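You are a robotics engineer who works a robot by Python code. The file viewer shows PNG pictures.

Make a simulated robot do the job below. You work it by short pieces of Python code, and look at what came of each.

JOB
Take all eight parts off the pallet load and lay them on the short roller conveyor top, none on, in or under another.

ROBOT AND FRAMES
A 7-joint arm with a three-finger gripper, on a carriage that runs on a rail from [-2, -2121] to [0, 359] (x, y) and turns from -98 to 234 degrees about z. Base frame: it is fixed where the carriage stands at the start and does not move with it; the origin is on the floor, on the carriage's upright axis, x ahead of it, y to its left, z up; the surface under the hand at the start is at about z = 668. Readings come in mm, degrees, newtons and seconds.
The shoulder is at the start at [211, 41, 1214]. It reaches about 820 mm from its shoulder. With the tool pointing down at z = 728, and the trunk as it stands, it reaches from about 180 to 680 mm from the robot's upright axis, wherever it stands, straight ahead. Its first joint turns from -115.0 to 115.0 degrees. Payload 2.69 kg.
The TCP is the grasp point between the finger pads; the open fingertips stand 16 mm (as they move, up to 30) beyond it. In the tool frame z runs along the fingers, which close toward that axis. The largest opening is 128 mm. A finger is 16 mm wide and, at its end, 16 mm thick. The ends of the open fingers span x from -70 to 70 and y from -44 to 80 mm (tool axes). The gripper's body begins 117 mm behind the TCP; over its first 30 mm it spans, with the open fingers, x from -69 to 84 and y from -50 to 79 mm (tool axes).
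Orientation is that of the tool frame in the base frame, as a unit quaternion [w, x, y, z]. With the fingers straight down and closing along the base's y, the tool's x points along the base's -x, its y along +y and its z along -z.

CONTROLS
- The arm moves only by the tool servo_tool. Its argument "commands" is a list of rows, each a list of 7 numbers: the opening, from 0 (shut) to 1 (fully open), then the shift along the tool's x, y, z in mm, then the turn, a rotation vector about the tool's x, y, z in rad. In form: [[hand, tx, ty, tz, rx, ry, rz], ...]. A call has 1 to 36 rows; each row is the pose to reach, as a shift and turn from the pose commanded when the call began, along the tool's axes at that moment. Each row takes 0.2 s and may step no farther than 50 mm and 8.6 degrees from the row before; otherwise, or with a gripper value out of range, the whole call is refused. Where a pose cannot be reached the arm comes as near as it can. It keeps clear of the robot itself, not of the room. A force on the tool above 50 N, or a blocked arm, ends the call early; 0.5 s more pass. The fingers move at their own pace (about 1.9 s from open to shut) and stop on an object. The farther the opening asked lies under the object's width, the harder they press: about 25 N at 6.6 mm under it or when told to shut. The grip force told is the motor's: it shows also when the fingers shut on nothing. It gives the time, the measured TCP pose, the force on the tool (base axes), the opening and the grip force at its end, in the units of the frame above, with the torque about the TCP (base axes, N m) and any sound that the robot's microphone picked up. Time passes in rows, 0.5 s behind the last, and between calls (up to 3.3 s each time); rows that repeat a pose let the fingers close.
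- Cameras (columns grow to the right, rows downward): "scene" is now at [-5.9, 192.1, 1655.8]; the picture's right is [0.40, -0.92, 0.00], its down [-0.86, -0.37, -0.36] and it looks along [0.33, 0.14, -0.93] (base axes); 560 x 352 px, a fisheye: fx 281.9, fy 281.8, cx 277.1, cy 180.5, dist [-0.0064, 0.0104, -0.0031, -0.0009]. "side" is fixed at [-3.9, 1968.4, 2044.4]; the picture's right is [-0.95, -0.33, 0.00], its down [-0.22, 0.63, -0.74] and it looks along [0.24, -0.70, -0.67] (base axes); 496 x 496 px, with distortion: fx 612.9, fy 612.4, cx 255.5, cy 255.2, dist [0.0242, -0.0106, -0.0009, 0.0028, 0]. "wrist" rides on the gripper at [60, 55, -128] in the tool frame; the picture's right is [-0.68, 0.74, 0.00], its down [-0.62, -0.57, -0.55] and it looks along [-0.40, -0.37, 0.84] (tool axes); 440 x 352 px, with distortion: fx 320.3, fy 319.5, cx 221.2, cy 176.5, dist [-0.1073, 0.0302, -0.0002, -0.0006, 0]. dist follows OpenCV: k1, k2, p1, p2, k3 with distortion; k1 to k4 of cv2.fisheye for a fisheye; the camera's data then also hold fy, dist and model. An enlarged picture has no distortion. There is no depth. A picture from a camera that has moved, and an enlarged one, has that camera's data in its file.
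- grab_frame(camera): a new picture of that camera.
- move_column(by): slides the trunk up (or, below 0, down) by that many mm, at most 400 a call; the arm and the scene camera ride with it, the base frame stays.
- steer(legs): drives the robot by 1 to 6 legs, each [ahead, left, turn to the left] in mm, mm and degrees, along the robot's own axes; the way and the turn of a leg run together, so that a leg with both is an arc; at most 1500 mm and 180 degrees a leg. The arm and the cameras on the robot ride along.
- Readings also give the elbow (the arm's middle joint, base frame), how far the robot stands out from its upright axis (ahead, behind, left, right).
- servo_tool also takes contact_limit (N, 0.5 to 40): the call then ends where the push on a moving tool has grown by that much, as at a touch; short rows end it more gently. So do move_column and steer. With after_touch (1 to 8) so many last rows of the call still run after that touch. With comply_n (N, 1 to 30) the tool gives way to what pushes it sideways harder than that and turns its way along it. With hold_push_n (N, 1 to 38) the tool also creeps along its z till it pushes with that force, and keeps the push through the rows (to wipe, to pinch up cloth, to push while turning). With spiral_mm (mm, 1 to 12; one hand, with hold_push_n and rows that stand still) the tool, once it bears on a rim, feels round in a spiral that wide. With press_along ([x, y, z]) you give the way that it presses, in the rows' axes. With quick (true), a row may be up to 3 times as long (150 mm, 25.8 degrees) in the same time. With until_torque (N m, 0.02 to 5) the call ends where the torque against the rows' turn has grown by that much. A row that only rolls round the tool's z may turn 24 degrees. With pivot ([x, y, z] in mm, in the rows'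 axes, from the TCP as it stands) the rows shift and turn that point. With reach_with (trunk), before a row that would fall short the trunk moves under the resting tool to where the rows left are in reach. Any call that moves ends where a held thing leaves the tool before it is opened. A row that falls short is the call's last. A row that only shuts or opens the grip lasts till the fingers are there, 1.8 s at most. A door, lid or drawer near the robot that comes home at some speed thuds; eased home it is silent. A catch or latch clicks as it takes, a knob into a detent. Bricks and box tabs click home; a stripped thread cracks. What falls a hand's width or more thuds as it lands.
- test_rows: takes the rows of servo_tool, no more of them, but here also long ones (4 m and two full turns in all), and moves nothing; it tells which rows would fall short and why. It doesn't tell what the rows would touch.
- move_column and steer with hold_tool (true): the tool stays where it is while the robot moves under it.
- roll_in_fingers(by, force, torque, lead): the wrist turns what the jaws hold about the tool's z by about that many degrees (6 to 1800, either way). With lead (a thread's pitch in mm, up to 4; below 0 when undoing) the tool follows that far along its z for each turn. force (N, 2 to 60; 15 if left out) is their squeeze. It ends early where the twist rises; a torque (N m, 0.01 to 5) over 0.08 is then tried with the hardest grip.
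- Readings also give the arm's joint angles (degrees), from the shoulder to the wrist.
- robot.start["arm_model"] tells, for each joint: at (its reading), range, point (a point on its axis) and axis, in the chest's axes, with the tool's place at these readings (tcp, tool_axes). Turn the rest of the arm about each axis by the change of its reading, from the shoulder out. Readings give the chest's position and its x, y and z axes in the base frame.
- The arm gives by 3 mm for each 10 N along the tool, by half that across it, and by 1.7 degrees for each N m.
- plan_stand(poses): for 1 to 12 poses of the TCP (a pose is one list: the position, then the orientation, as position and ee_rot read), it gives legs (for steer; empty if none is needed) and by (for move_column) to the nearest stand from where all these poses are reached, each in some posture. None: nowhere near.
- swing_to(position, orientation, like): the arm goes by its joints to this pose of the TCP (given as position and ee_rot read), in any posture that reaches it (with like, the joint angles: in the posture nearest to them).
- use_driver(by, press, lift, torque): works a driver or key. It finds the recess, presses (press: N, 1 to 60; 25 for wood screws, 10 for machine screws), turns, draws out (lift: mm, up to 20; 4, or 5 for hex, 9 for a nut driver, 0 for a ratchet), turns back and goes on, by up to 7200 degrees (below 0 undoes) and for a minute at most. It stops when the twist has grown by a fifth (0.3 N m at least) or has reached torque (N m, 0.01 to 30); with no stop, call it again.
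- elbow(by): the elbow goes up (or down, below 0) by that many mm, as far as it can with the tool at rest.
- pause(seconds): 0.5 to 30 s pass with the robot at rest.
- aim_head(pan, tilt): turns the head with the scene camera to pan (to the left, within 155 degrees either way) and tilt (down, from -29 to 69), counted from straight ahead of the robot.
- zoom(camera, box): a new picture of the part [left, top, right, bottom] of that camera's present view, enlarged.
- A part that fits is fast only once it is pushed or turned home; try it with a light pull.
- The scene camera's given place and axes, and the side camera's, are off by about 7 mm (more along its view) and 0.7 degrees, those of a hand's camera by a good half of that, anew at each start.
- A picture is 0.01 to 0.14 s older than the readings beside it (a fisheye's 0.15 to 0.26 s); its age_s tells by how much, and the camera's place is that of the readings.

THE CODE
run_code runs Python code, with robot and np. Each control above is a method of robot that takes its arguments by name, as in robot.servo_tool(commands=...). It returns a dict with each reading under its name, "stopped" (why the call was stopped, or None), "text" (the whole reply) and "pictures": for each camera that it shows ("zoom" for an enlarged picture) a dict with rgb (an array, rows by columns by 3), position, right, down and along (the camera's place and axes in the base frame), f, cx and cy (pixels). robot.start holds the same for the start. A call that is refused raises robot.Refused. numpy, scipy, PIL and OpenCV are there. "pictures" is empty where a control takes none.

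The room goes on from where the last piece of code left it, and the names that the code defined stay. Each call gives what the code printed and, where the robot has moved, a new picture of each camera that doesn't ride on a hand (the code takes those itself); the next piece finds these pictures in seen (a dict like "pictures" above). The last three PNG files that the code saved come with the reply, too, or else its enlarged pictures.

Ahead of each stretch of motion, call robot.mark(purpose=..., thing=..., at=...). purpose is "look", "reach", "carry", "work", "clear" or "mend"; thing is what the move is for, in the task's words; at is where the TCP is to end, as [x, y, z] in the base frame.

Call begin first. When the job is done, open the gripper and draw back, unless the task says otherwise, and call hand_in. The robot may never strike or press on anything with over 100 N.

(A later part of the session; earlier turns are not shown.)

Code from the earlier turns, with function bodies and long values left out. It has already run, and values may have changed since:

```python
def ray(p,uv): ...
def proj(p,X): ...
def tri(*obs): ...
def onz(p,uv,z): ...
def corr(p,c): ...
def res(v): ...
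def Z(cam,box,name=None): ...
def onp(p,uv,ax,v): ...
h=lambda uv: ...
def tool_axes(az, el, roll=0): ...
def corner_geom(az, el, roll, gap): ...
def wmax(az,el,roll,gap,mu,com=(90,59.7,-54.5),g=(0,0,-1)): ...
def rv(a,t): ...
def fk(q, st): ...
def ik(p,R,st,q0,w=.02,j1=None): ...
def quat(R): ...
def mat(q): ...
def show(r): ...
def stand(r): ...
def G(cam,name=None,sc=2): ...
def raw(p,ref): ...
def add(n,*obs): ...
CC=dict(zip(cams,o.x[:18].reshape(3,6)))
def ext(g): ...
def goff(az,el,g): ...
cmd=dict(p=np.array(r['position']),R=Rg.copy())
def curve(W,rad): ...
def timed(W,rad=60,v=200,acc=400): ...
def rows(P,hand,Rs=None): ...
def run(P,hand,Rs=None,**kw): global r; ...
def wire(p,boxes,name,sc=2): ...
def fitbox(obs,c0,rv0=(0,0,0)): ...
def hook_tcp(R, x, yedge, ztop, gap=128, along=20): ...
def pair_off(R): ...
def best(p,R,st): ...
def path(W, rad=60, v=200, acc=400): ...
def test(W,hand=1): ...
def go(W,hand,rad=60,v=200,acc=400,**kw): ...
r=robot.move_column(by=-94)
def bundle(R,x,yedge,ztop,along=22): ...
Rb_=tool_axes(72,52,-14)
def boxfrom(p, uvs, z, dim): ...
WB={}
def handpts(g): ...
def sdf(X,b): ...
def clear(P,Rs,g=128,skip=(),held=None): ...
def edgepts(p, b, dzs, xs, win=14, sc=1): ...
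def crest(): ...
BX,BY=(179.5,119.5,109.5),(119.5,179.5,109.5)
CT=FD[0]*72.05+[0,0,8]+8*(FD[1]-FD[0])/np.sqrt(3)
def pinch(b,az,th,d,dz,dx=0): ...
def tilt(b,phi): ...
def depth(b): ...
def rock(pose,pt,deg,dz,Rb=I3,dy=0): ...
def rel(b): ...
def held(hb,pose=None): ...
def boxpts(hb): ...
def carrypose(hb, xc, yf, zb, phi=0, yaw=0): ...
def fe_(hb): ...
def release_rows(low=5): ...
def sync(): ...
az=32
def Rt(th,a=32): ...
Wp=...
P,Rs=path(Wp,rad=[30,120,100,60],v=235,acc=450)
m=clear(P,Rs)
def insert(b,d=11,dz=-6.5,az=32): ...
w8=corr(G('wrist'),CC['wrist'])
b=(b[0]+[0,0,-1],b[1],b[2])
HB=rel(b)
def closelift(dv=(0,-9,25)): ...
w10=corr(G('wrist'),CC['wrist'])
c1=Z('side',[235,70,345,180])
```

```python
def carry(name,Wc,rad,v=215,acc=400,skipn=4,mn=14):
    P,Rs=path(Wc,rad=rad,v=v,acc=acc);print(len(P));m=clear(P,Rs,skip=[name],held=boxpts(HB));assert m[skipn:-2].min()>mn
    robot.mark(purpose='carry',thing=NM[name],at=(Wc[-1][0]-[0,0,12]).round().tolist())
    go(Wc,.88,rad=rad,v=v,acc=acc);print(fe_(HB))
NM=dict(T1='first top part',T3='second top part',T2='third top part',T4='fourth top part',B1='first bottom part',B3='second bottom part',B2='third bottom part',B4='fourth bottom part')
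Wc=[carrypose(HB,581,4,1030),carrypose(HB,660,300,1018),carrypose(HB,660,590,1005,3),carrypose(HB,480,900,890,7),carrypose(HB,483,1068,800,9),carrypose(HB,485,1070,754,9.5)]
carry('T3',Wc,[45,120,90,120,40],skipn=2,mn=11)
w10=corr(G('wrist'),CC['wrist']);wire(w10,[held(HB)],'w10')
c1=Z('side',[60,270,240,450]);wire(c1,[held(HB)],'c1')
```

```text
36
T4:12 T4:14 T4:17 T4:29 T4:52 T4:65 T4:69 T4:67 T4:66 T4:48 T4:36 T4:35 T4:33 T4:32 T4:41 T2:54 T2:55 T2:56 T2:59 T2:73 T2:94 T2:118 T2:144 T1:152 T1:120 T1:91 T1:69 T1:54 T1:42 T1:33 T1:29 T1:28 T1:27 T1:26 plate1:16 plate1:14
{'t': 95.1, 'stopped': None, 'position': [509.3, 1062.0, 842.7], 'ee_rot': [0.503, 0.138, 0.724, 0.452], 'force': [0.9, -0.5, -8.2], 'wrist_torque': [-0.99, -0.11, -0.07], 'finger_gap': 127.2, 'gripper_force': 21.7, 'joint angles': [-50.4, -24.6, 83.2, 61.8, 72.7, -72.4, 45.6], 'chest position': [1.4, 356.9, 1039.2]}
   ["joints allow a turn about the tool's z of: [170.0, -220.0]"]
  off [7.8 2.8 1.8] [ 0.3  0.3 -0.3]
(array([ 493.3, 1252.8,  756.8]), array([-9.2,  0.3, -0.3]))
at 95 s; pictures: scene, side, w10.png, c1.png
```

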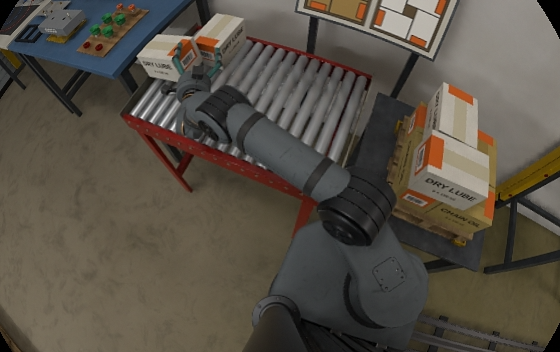

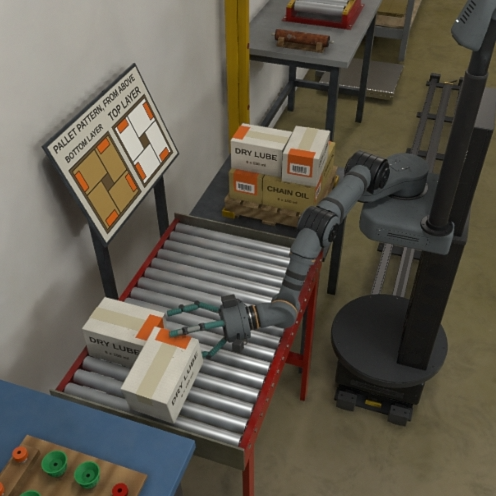

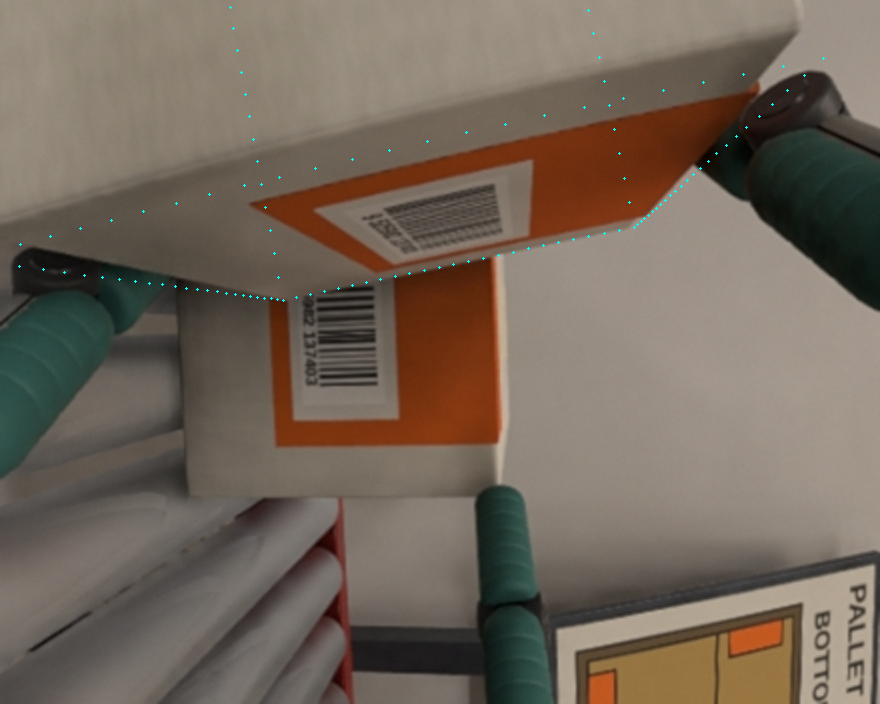

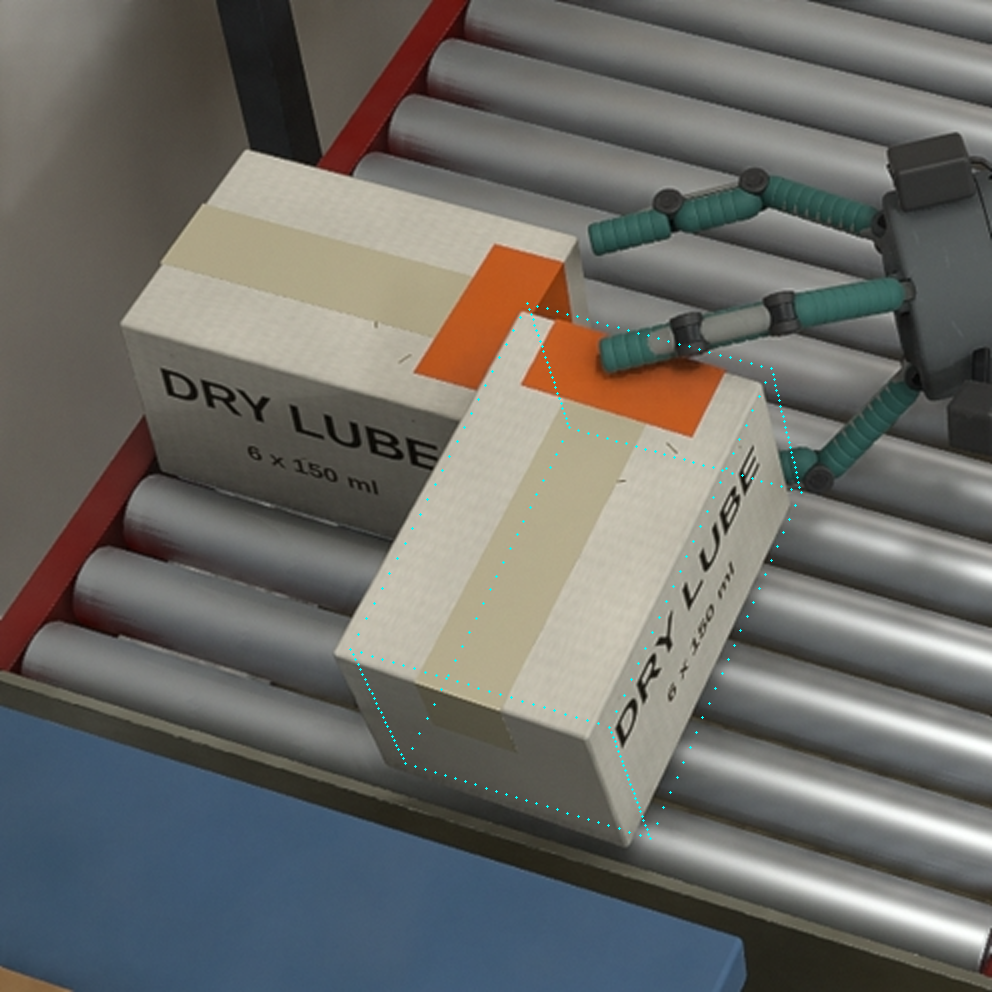

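```python
def setdown(dx=0,dy=0):
    sync();z=fe_(HB)[0][2];n=z-730;p0=cmd['p'].copy();ks=np.linspace(0,1,int(n/4.5)+2)[1:]
    run([p0+[dx*min(1,k*1.8),dy*min(1,k*1.8),-n*k] for k in ks],.88,contact_limit=3);print(fe_(HB));crest()
setdown(-7,-1)
assert r['stopped'] and r['finger_gap']>125
def release(deg=12,low=9):
    sync();P0=(cmd['p'],cmd['R'])
    W=[P0,P0]+[rock(P0,CT,deg*k,-low*min(1,k*1.15)) for k in np.linspace(0,1,8)[1:]]
    robot.mark(purpose='clear',thing='part set on the conveyor',at=W[-1][0].round().tolist())
    run([p for p,_ in W],1,[R for _,R in W]);crest()
release(11.5,8)
w10=corr(G('wrist','w10'),CC['wrist'])
c1=Z('side',[60,270,240,450],'c1')
```

```text
{'t': 97.2, 'stopped': "stopped in row 6: the force on the tool changed by as much as was asked; the commanded pose now lies on the row's line, as far along as the tool got", 'position': [500.1, 1059.9, 818.7], 'ee_rot': [0.504, 0.142, 0.718, 0.458], 'force': [1.0, 0.4, -6.2], 'wrist_torque': [-0.47, -0.27, -0.05], 'finger_gap': 127.2, 'gripper_force': 21.5, 'joint angles': [-52.0, -23.6, 88.4, 57.4, 73.3, -74.2, 47.6], 'chest position': [1.0, 356.6, 1039.2]}
   ["joints allow a turn about the tool's z of: [160.0, -220.0]", "stopped in row 6: the force on the tool changed by as much as was asked; the commanded pose now lies on the row's line, as far along as the tool got"]
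(array([ 485. , 1252.2,  736.2]), array([-8.2,  0. , -0.4]))
crests [ 488.3 1101.8  867.9] [ 488.1 1087.2  760.1]
{'t': 99.5, 'stopped': None, 'position': [500.2, 1052.7, 825.5], 'ee_rot': [0.515, 0.101, 0.752, 0.4], 'force': [0.5, 2.5, 6.6], 'wrist_torque': [1.81, -0.04, -0.03], 'finger_gap': 128.5, 'gripper_force': 0.9, 'joint angles': [-52.0, -23.5, 82.3, 64.8, 74.5, -70.5, 38.3], 'chest position': [-1.4, 355.1, 1039.6]}
   ["joints allow a turn about the tool's z of: [180.0, -210.0]"]
  off [0.1 1.8 5.4] [ 2.4 -0.1  0. ]
crests [ 488.3 1101.9  867.4] [ 488.3 1070.4  763.3]
at 100 s; pictures: scene, side, w10.png, c1.png
```

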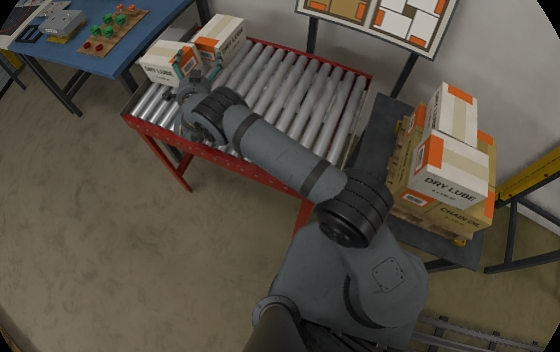

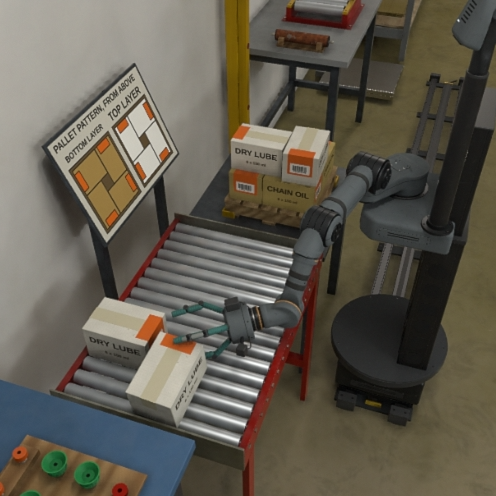

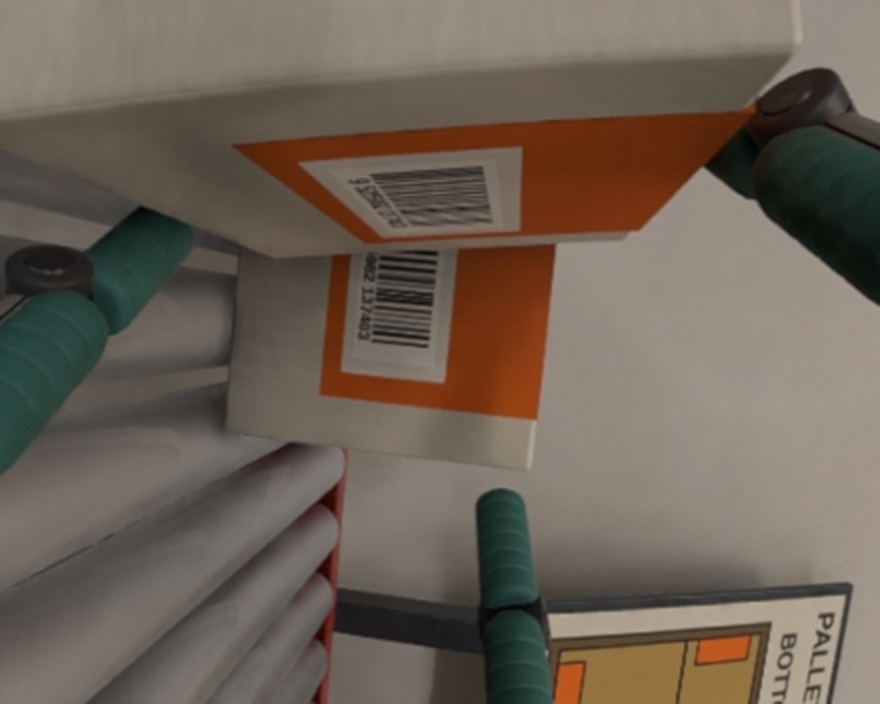

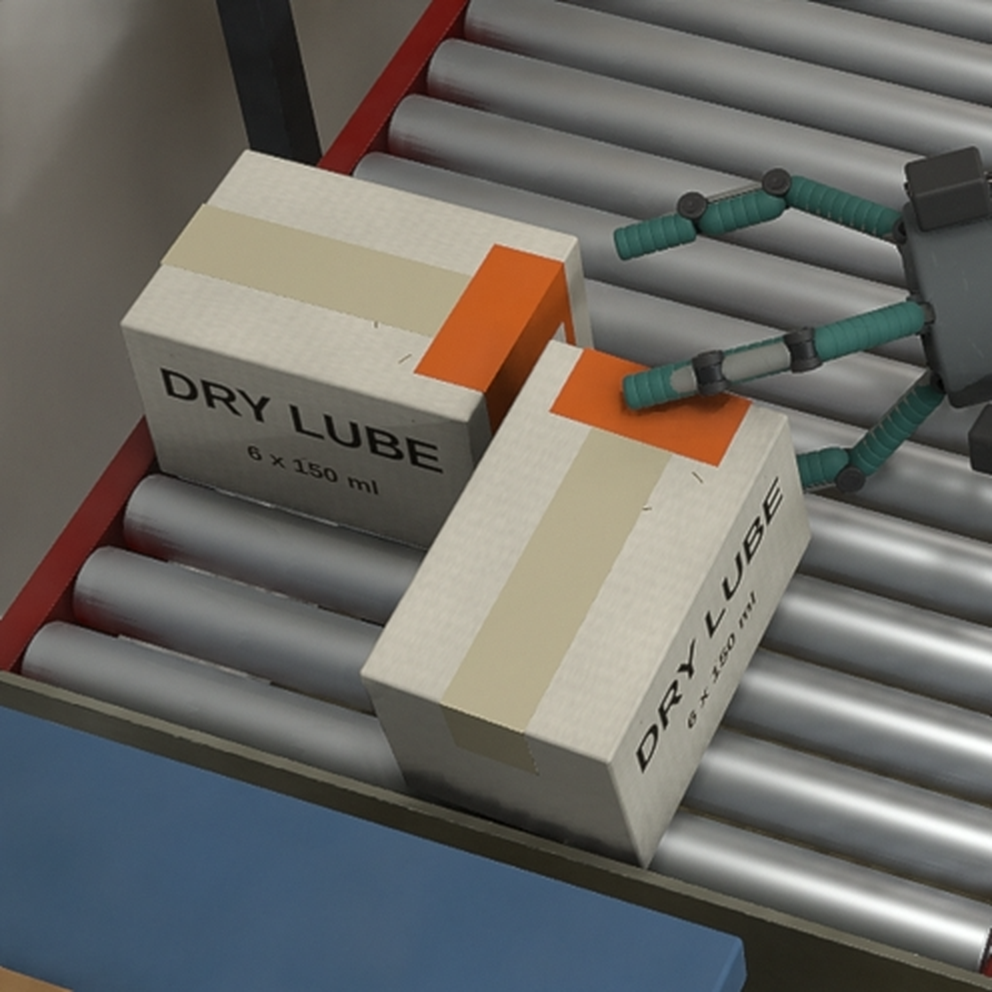

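```python
P0=(cmd['p'],cmd['R'])
W=[rock(P0,CT,1.2,-.5),rock(P0,CT,2.4,-1),rock(P0,CT,3.5,-1)]
run([p for p,_ in W],1,[R for _,R in W]);crest()
c1=Z('side',[60,270,240,450],'c1')
c2=Z('side',[222,95,342,215]);wire(c2,[WB['T2'],WB['T4']],'c2')
```

```text
{'t': 100.6, 'stopped': None, 'position': [502.1, 1048.8, 823.7], 'ee_rot': [0.519, 0.07, 0.775, 0.354], 'force': [0.1, 0.0, -0.5], 'wrist_torque': [-0.03, -0.02, 0.0], 'finger_gap': 128.2, 'gripper_force': 0.0, 'joint angles': [-53.2, -21.9, 79.6, 67.0, 76.2, -66.8, 29.2], 'chest position': [-0.8, 356.9, 1039.5]}
   ["joints allow a turn about the tool's z of: [190.0, -200.0]"]
  off [2.  0.2 1.5] [-1.  -0.   0.1]
crests [ 490.3 1102.7  859.5] [ 490.1 1058.9  759.9]
at 101 s; pictures: scene, side, c1.png, c2.png
```

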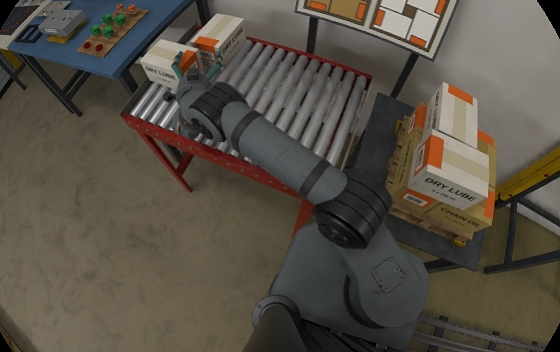

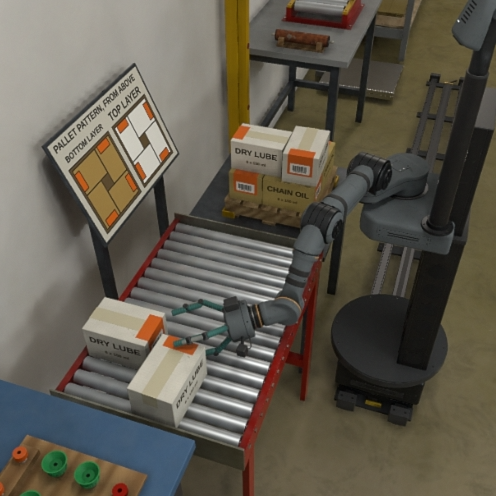

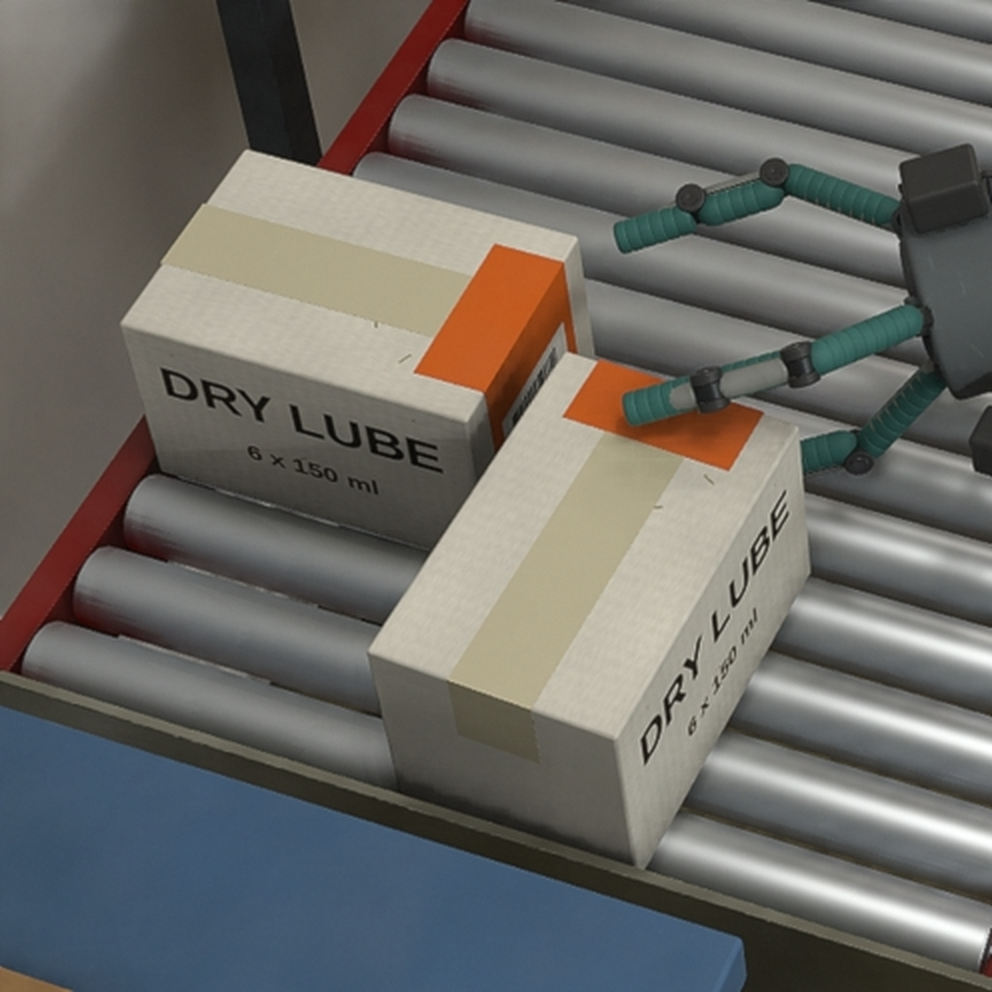

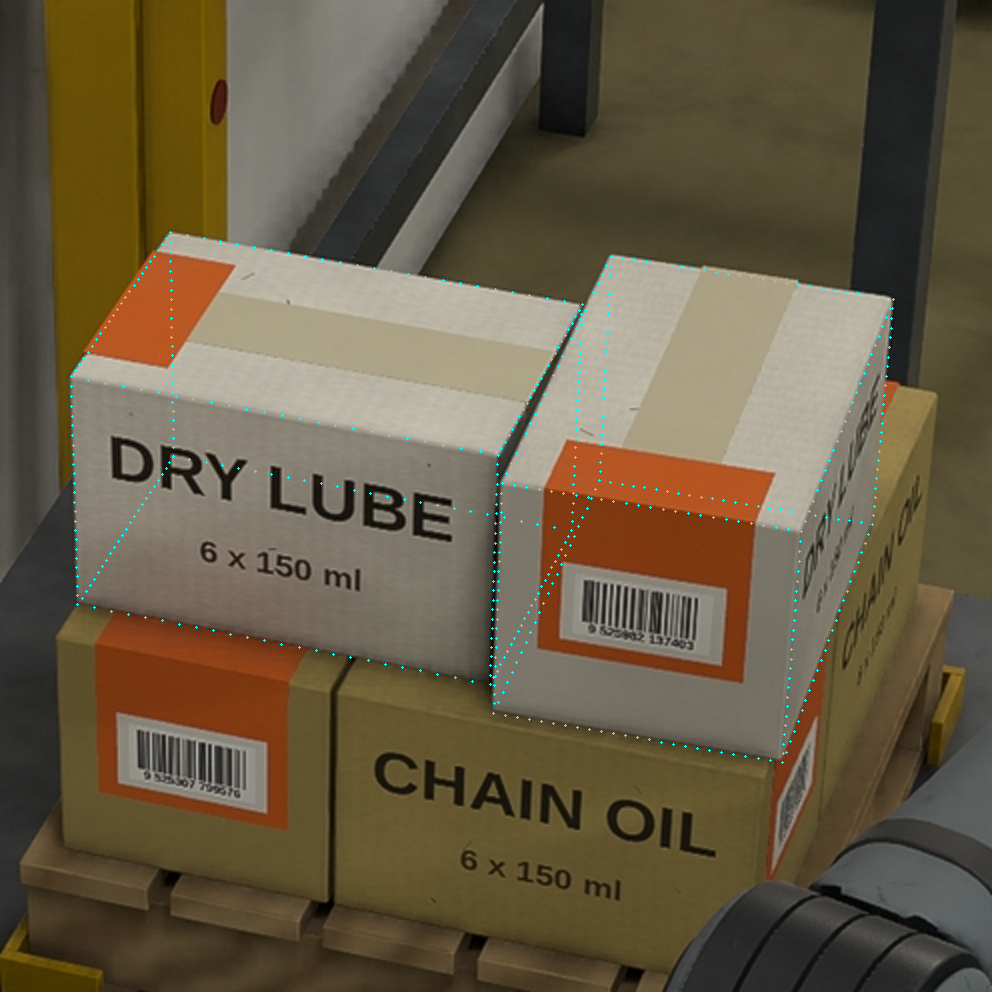

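```python
WB['T3']=boxfrom(c1,{'++':(370,652),'-+':(617,741),'--':(799,426),'+-':(568,352)},847.5,BY)
sync()
a_=bundle(Rb_,546,325+16,959.5)
Wp=[(cmd['p']+[-5,-40,45],cmd['R']),(np.array([600,680,990]),tool_axes(55,35,-25)),(a_+[12,70,25],Rb_),(a_,Rb_)]
P,Rs=path(Wp,rad=[30,150,60],v=235,acc=450);print(len(P));m=clear(P,Rs,np.clip(128-(np.arange(len(P))-7)*13,2,128));assert m[2:-2].min()>14
robot.mark(purpose='reach',thing='fourth top part, to draw it to the edge',at=a_.round().tolist())
go(Wp,lambda P:np.where(np.arange(len(P))<5,1.,0),rad=[30,150,60],v=235,acc=450)
sync()
e_=bundle(Rb_,548,262,959.5)
robot.mark(purpose='work',thing='fourth top part, drawn to an overhang',at=bundle(Rb_,553,136.5,959.5).round().tolist())
go([(bundle(Rb_,546,328,959.5),Rb_),(e_,Rb_)],0,rad=5,v=80,acc=200)
c2=Z('side',[222,85,342,205],'c2')
```

```text
[ 425.2 1085.5  847.5] yaw -2.9 res 0.9
21
conv:8 conv:28 conv:49 conv:64 conv:80 conv:96 conv:111 conv:127 conv:145 conv:162 conv:177 T2:176 T2:168 T2:156 T4:134 T4:110 T4:98 T4:79 T4:41 T4:16 T4:7
{'t': 105.2, 'stopped': None, 'position': [545.8, 349.8, 972.1], 'ee_rot': [0.089, 0.033, 0.946, 0.311], 'force': [0.1, 0.8, -0.5], 'wrist_torque': [0.03, 0.02, 0.0], 'finger_gap': 2.4, 'gripper_force': 25.6, 'joint angles': [38.1, -24.0, 15.6, 112.0, -115.5, -69.0, 162.8], 'chest position': [-1.1, 357.0, 1039.5]}
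   ["joints allow a turn about the tool's z of: [10.0, -360.0]"]
  off [ 0.2 -1.3  2.7] [-0.2  0.1  0. ]
{'t': 107.1, 'stopped': None, 'position': [547.5, 280.8, 969.4], 'ee_rot': [0.09, 0.031, 0.944, 0.316], 'force': [-0.2, 10.6, 8.4], 'wrist_torque': [0.09, 0.0, 0.02], 'finger_gap': 2.4, 'gripper_force': 24.8, 'joint angles': [43.0, -19.0, 21.3, 104.0, -115.3, -78.4, 160.8], 'chest position': [-0.6, 358.3, 1039.7]}
   ["joints allow a turn about the tool's z of: [10.0, -360.0]"]
  off [-0.1  8.7 -0. ] [ 0.3 -0.1  0.2]
at 107 s; pictures: scene, side, c2.png
```

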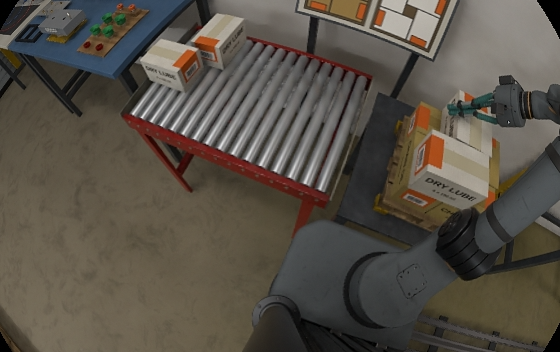

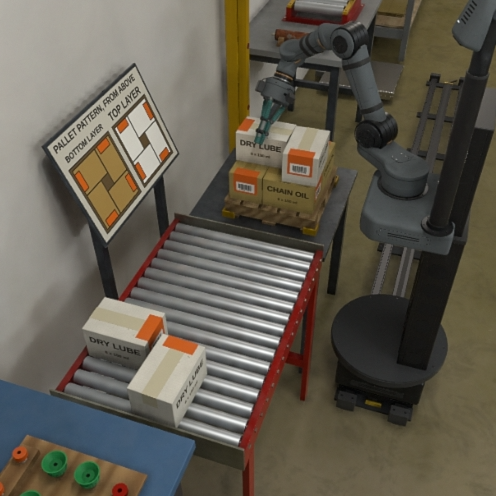

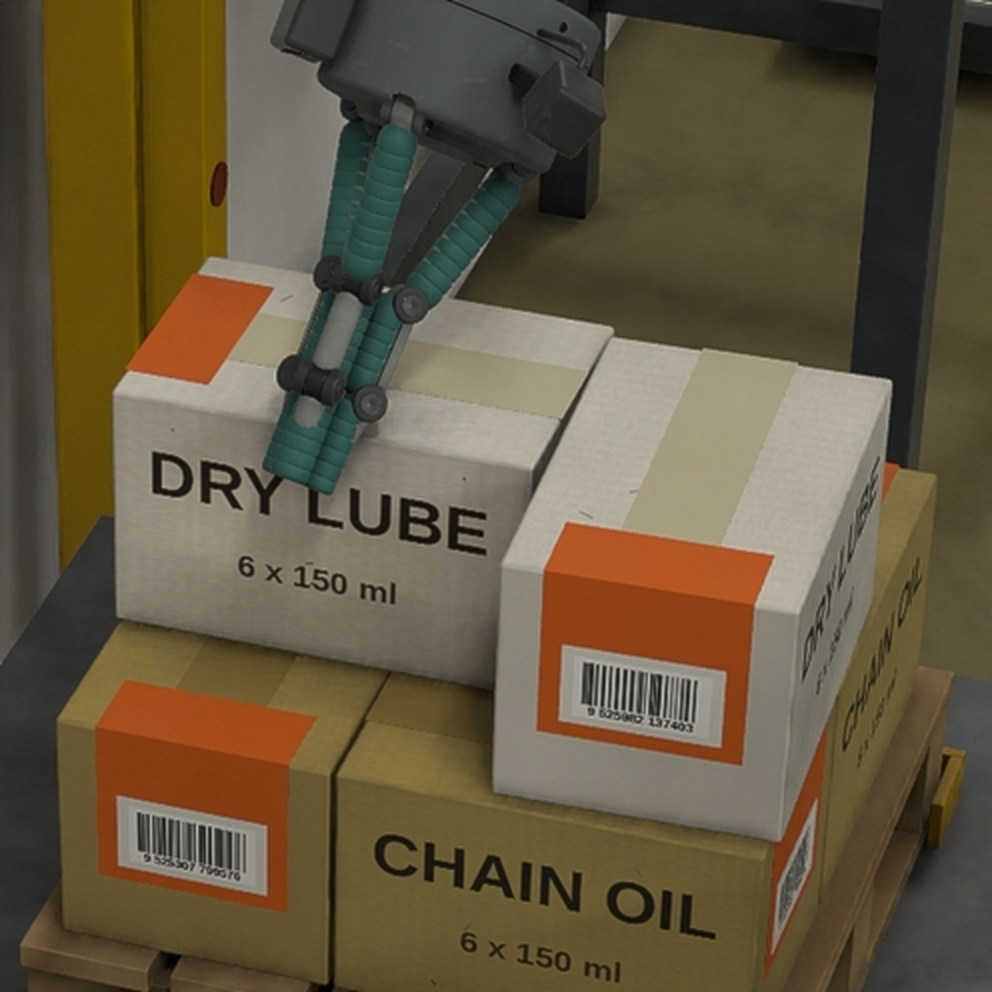

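```python
b=boxfrom(c2,{'++':(113,391),'-+':(532,470),'--':(613,328),'+-':(210,257)},959.3,BX)
yf=(b[0]+b[2]@[90,0,0])[1]-1;print('face',yf)
go([(cmd['p']+[5,-(yf-25),1.5],Rb_)],0,v=90,acc=200)
c2=Z('side',[222,75,342,195],'c2')
```

```text
[457.9 155.3 959.3] yaw -0.7 res 2.0
face 153.27601288479923
{'t': 109.5, 'stopped': None, 'position': [550.5, 146.2, 967.9], 'ee_rot': [0.088, 0.034, 0.945, 0.314], 'force': [-0.4, 0.1, -0.7], 'wrist_torque': [0.0, 0.0, -0.03], 'finger_gap': 2.4, 'gripper_force': 25.2, 'joint angles': [48.2, -9.6, 35.6, 78.8, -113.9, -99.2, 166.3], 'chest position': [-0.6, 357.4, 1039.6]}
   ["joints allow a turn about the tool's z of: [0.0, -360.0]"]
  off [-2.1  2.4 -3. ] [ 0.1  0.2 -0. ]
at 110 s; pictures: scene, side, c2.png
```

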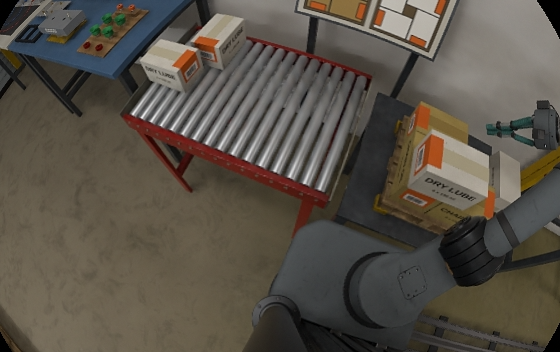

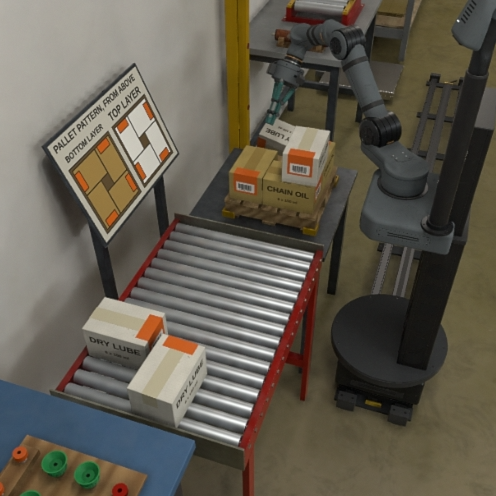

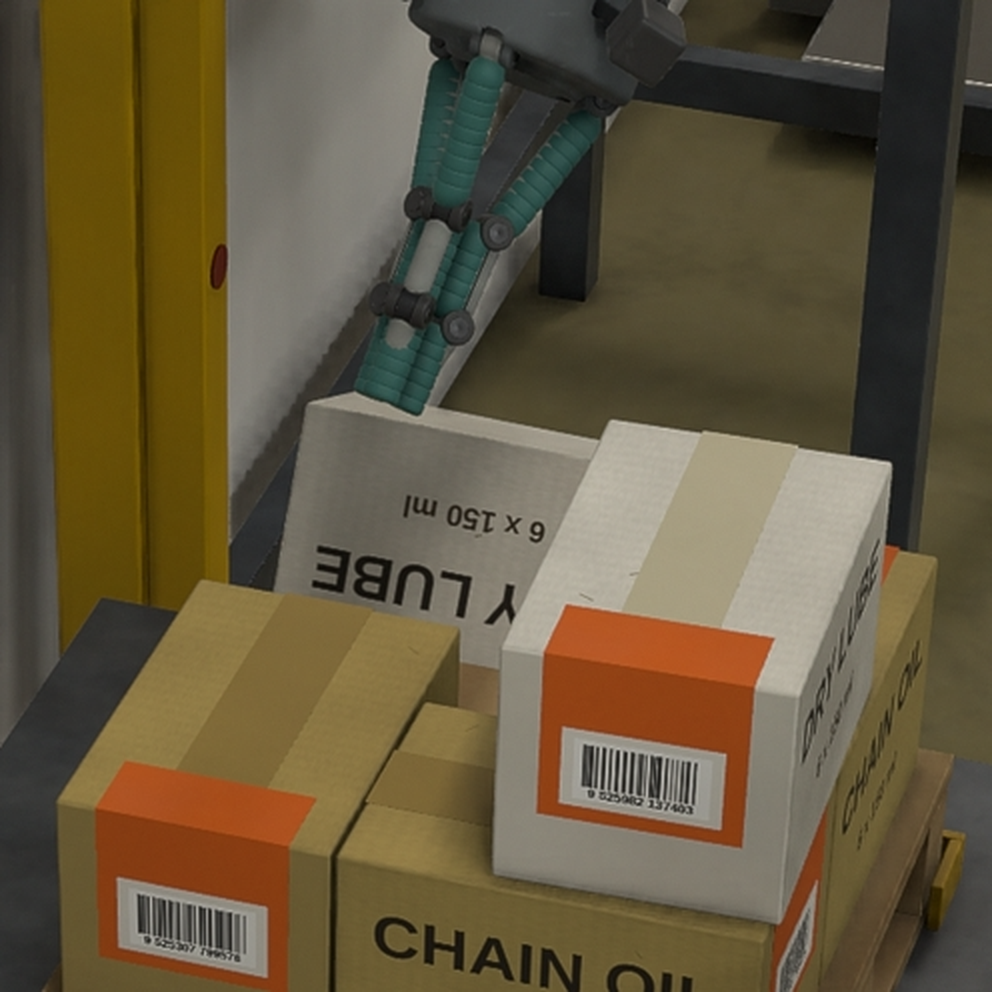

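```python
print(r['text'])
c2=Z('side',[222,75,342,195],'c2')
c3=Z('scene',[420,100,560,240],'c3')
w10=corr(G('wrist','w10'),CC['wrist'])
```

```text
t: 109.5
position: [550.5, 146.2, 967.9]
ee_rot: [0.088, 0.034, 0.945, 0.314]
force: [-0.4, 0.1, -0.7]
wrist_torque: [0.0, 0.0, -0.03]
finger_gap: 2.4
gripper_force: 25.2
joint angles: [48.2, -9.6, 35.6, 78.8, -113.9, -99.2, 166.3]
elbow: [320.5, 121.4, 1252.2]
joints allow a turn about the tool's z of: [0.0, -360.0]
trunk travel left (down, up): [-657.0, 333.0]
robot x, y, heading: [-3.6, 354.4, 0.5]
stands out: [593.0, 218.0, 246.0, 2689.0]
chest position: [-0.6, 357.4, 1039.6]
chest axes: [[0.9999, 0.0108, 0.0001], [-0.0108, 0.9999, -0.0001], [-0.0001, 0.0001, 1.0]]
head pan, tilt: [23.3, 68.8]
at 111 s; pictures: c2.png, c3.png, w10.png
```

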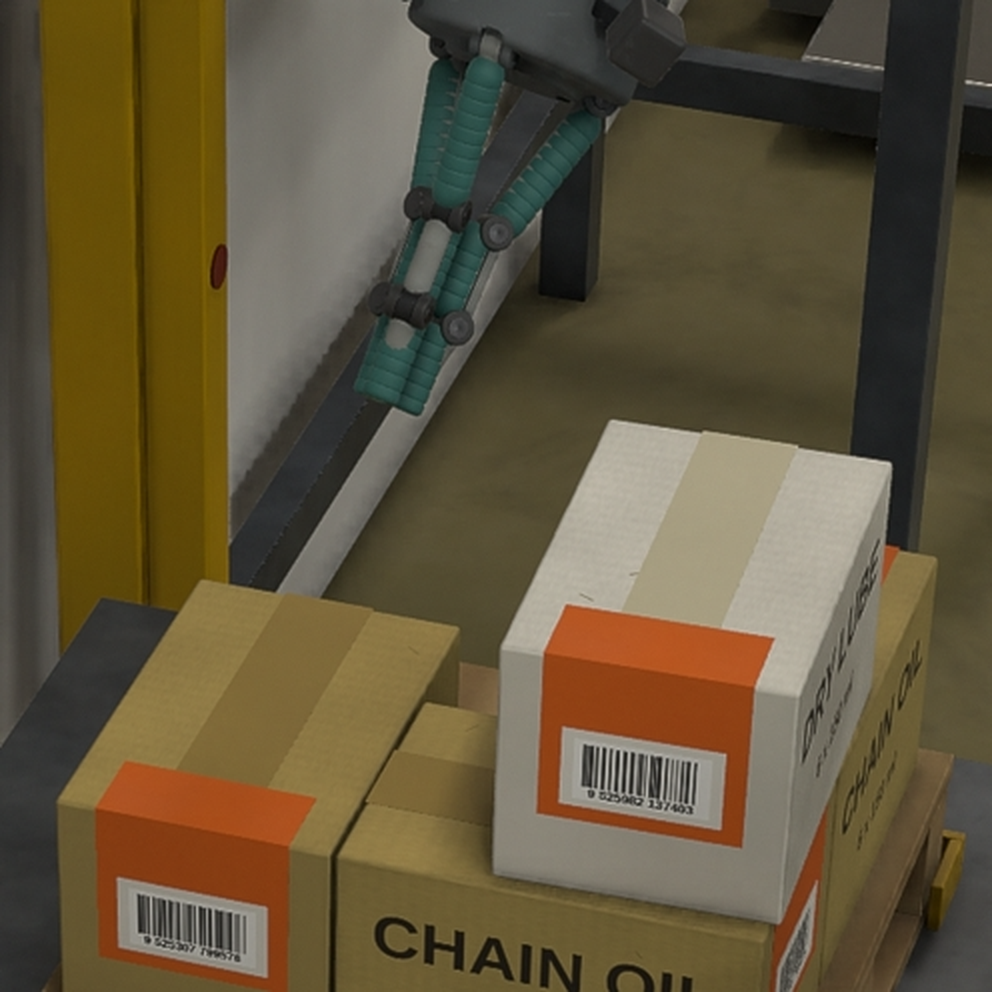

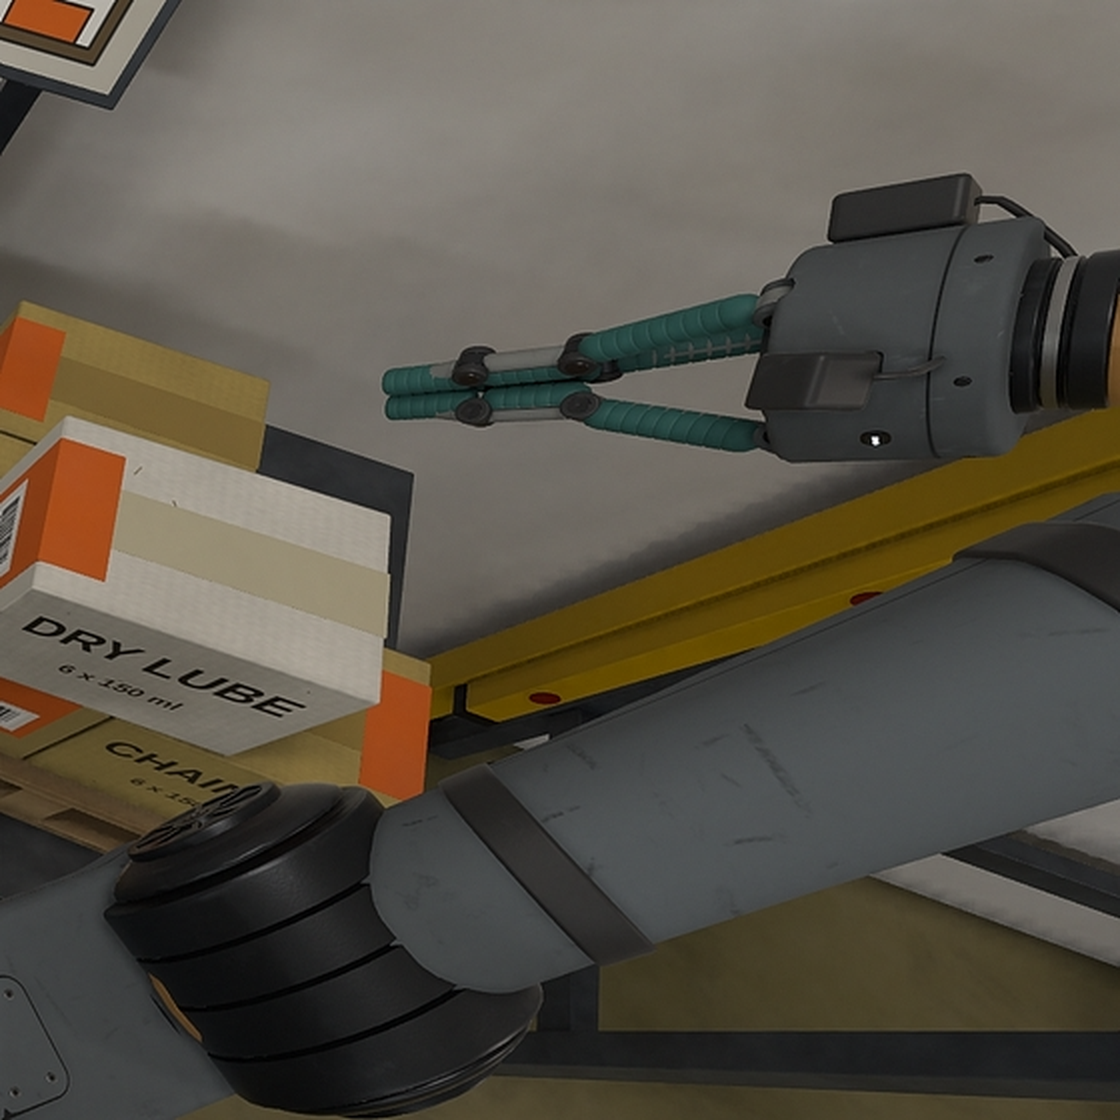

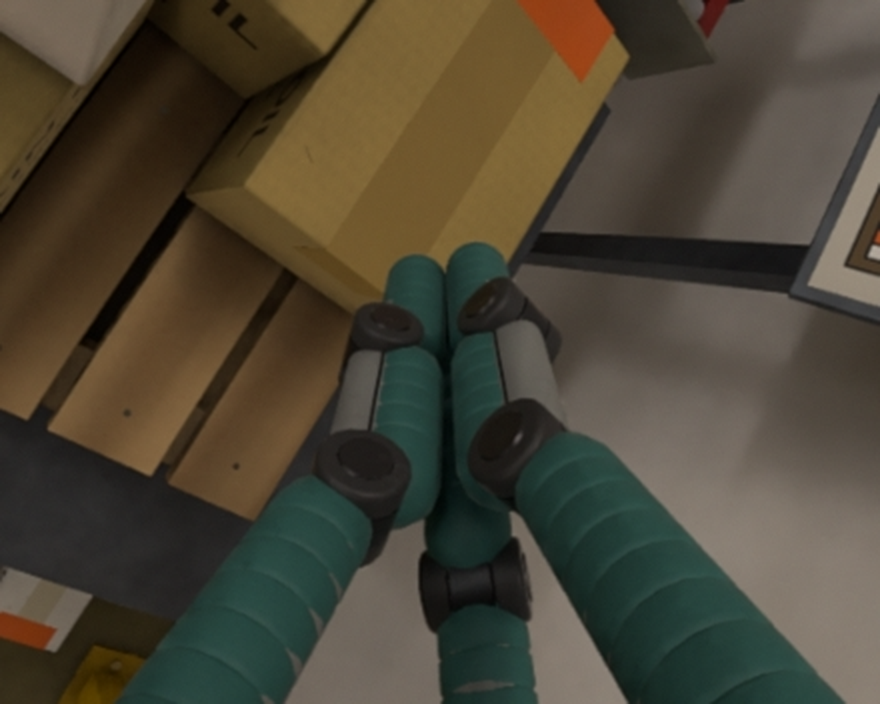

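```python
print([onz(w10,h(uv),109.5) for uv in [(92,596),(55,652),(6,568)]])
robot.mark(purpose='look',thing='the two fallen parts',at=r['position'])
r=robot.aim_head(pan=-45,tilt=55);show(r)
sc=corr(G('scene','sc'),CC['scene'])
zz=Z('wrist',[0,262,112,352],'zz')
```

```text
[array([ 811.1, -326.7,  109.5]), array([ 808. , -426.4,  109.5]), array([ 681.8, -327.5,  109.5])]
{'t': 112.3, 'stopped': None, 'position': [550.6, 146.2, 967.8], 'ee_rot': [0.088, 0.034, 0.945, 0.314], 'force': [0.9, 0.0, 1.4], 'wrist_torque': [-0.03, -0.04, -0.01], 'finger_gap': 2.4, 'gripper_force': 25.0, 'joint angles': [48.2, -9.6, 35.5, 78.9, -113.9, -99.1, 166.3], 'chest position': [-0.6, 357.3, 1039.6]}
at 112 s; pictures: scene, side, sc.png, zz.png
```

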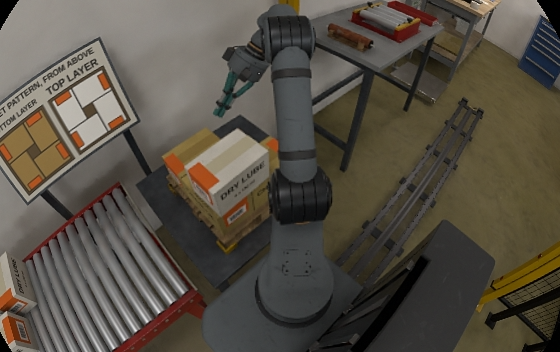

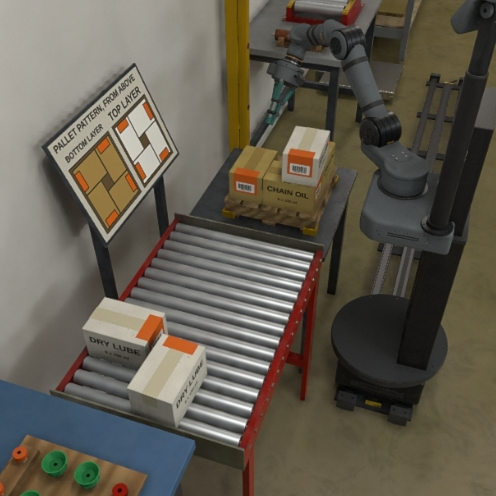

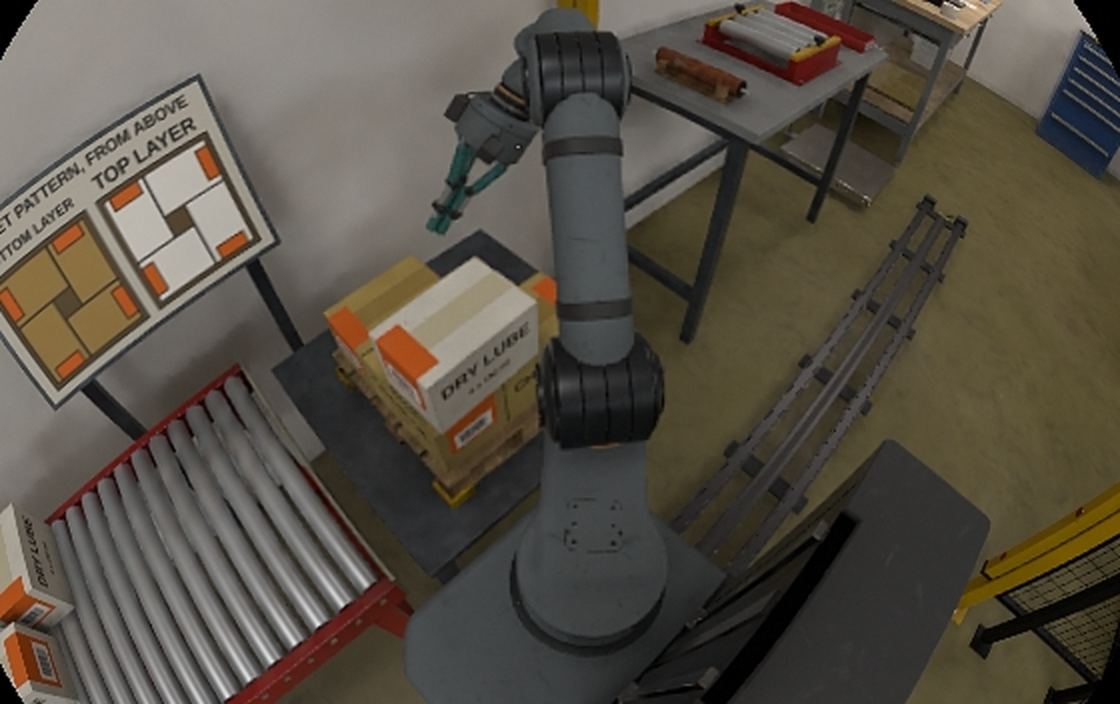

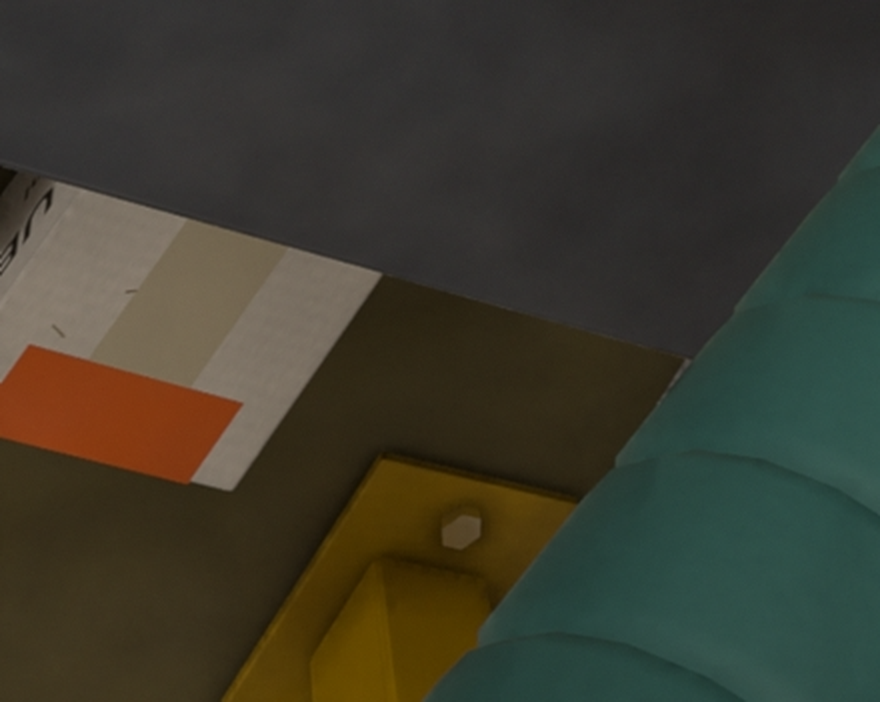

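```python
del WB['T4'],WB['B3']
Rb2=tool_axes(78,54,-9.7)
sync()
a_=bundle(Rb2,393,342+14,959.5,19)
Wp=[(np.array([545,385,975]),Rb_),(a_+[25,20,3],Rb2),(a_,Rb2)]
e_=bundle(Rb2,393,295,959.5,19)
P,Rs=path(Wp,rad=[90,25],v=180);m=clear(P,Rs,2.5);assert m.min()>5
print(test(Wp+[(e_,Rb2),(e_-[0,105,0],Rb2)],0))
robot.mark(purpose='reach',thing='last top part, to draw it to the edge',at=a_.round().tolist())
go(Wp,0,rad=[90,25],v=180)
robot.mark(purpose='work',thing='last top part, drawn to an overhang',at=(e_-[0,100,0]).round().tolist())
go([(e_,Rb2)],0,v=60,acc=180)
c2=Z('side',[262,100,362,200]);wire(c2,[WB['B1']],'c2')
c3=Z('scene',[170,100,310,240]);wire(c3,[WB['B1']],'c3')
```

```text
T2:68 T2:65 T2:66 T2:66 T2:67 T2:66 T2:58 T2:44 T2:28 T2:22 T2:19 T2:11 T2:7
every row is in reach
{'t': 115.4, 'stopped': None, 'position': [394.1, 366.1, 970.0], 'ee_rot': [0.056, 0.019, 0.951, 0.305], 'force': [-0.3, 0.7, 0.3], 'wrist_torque': [0.03, 0.02, -0.01], 'finger_gap': 2.4, 'gripper_force': 24.2, 'joint angles': [45.6, -32.6, -7.6, 140.0, -117.2, -67.2, 160.3], 'chest position': [-0.4, 357.4, 1039.7]}
   ["joints allow a turn about the tool's z of: [10.0, -340.0]"]
  off [ 1.7  1.6 -1.7] [0.2 0.2 0.1]
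{'t': 117.1, 'stopped': None, 'position': [394.7, 304.7, 974.2], 'ee_rot': [0.058, 0.018, 0.95, 0.306], 'force': [-0.8, 3.5, 6.5], 'wrist_torque': [0.04, 0.02, 0.0], 'finger_gap': 2.4, 'gripper_force': 24.4, 'joint angles': [52.8, -28.3, -1.8, 133.3, -118.8, -75.1, 156.1], 'chest position': [-0.8, 357.9, 1039.7]}
   ["joints allow a turn about the tool's z of: [20.0, -340.0]"]
  off [2.3 1.2 2.5] [ 0.3 -0.   0.1]
at 117 s; pictures: scene, side, c2.png, c3.png
```

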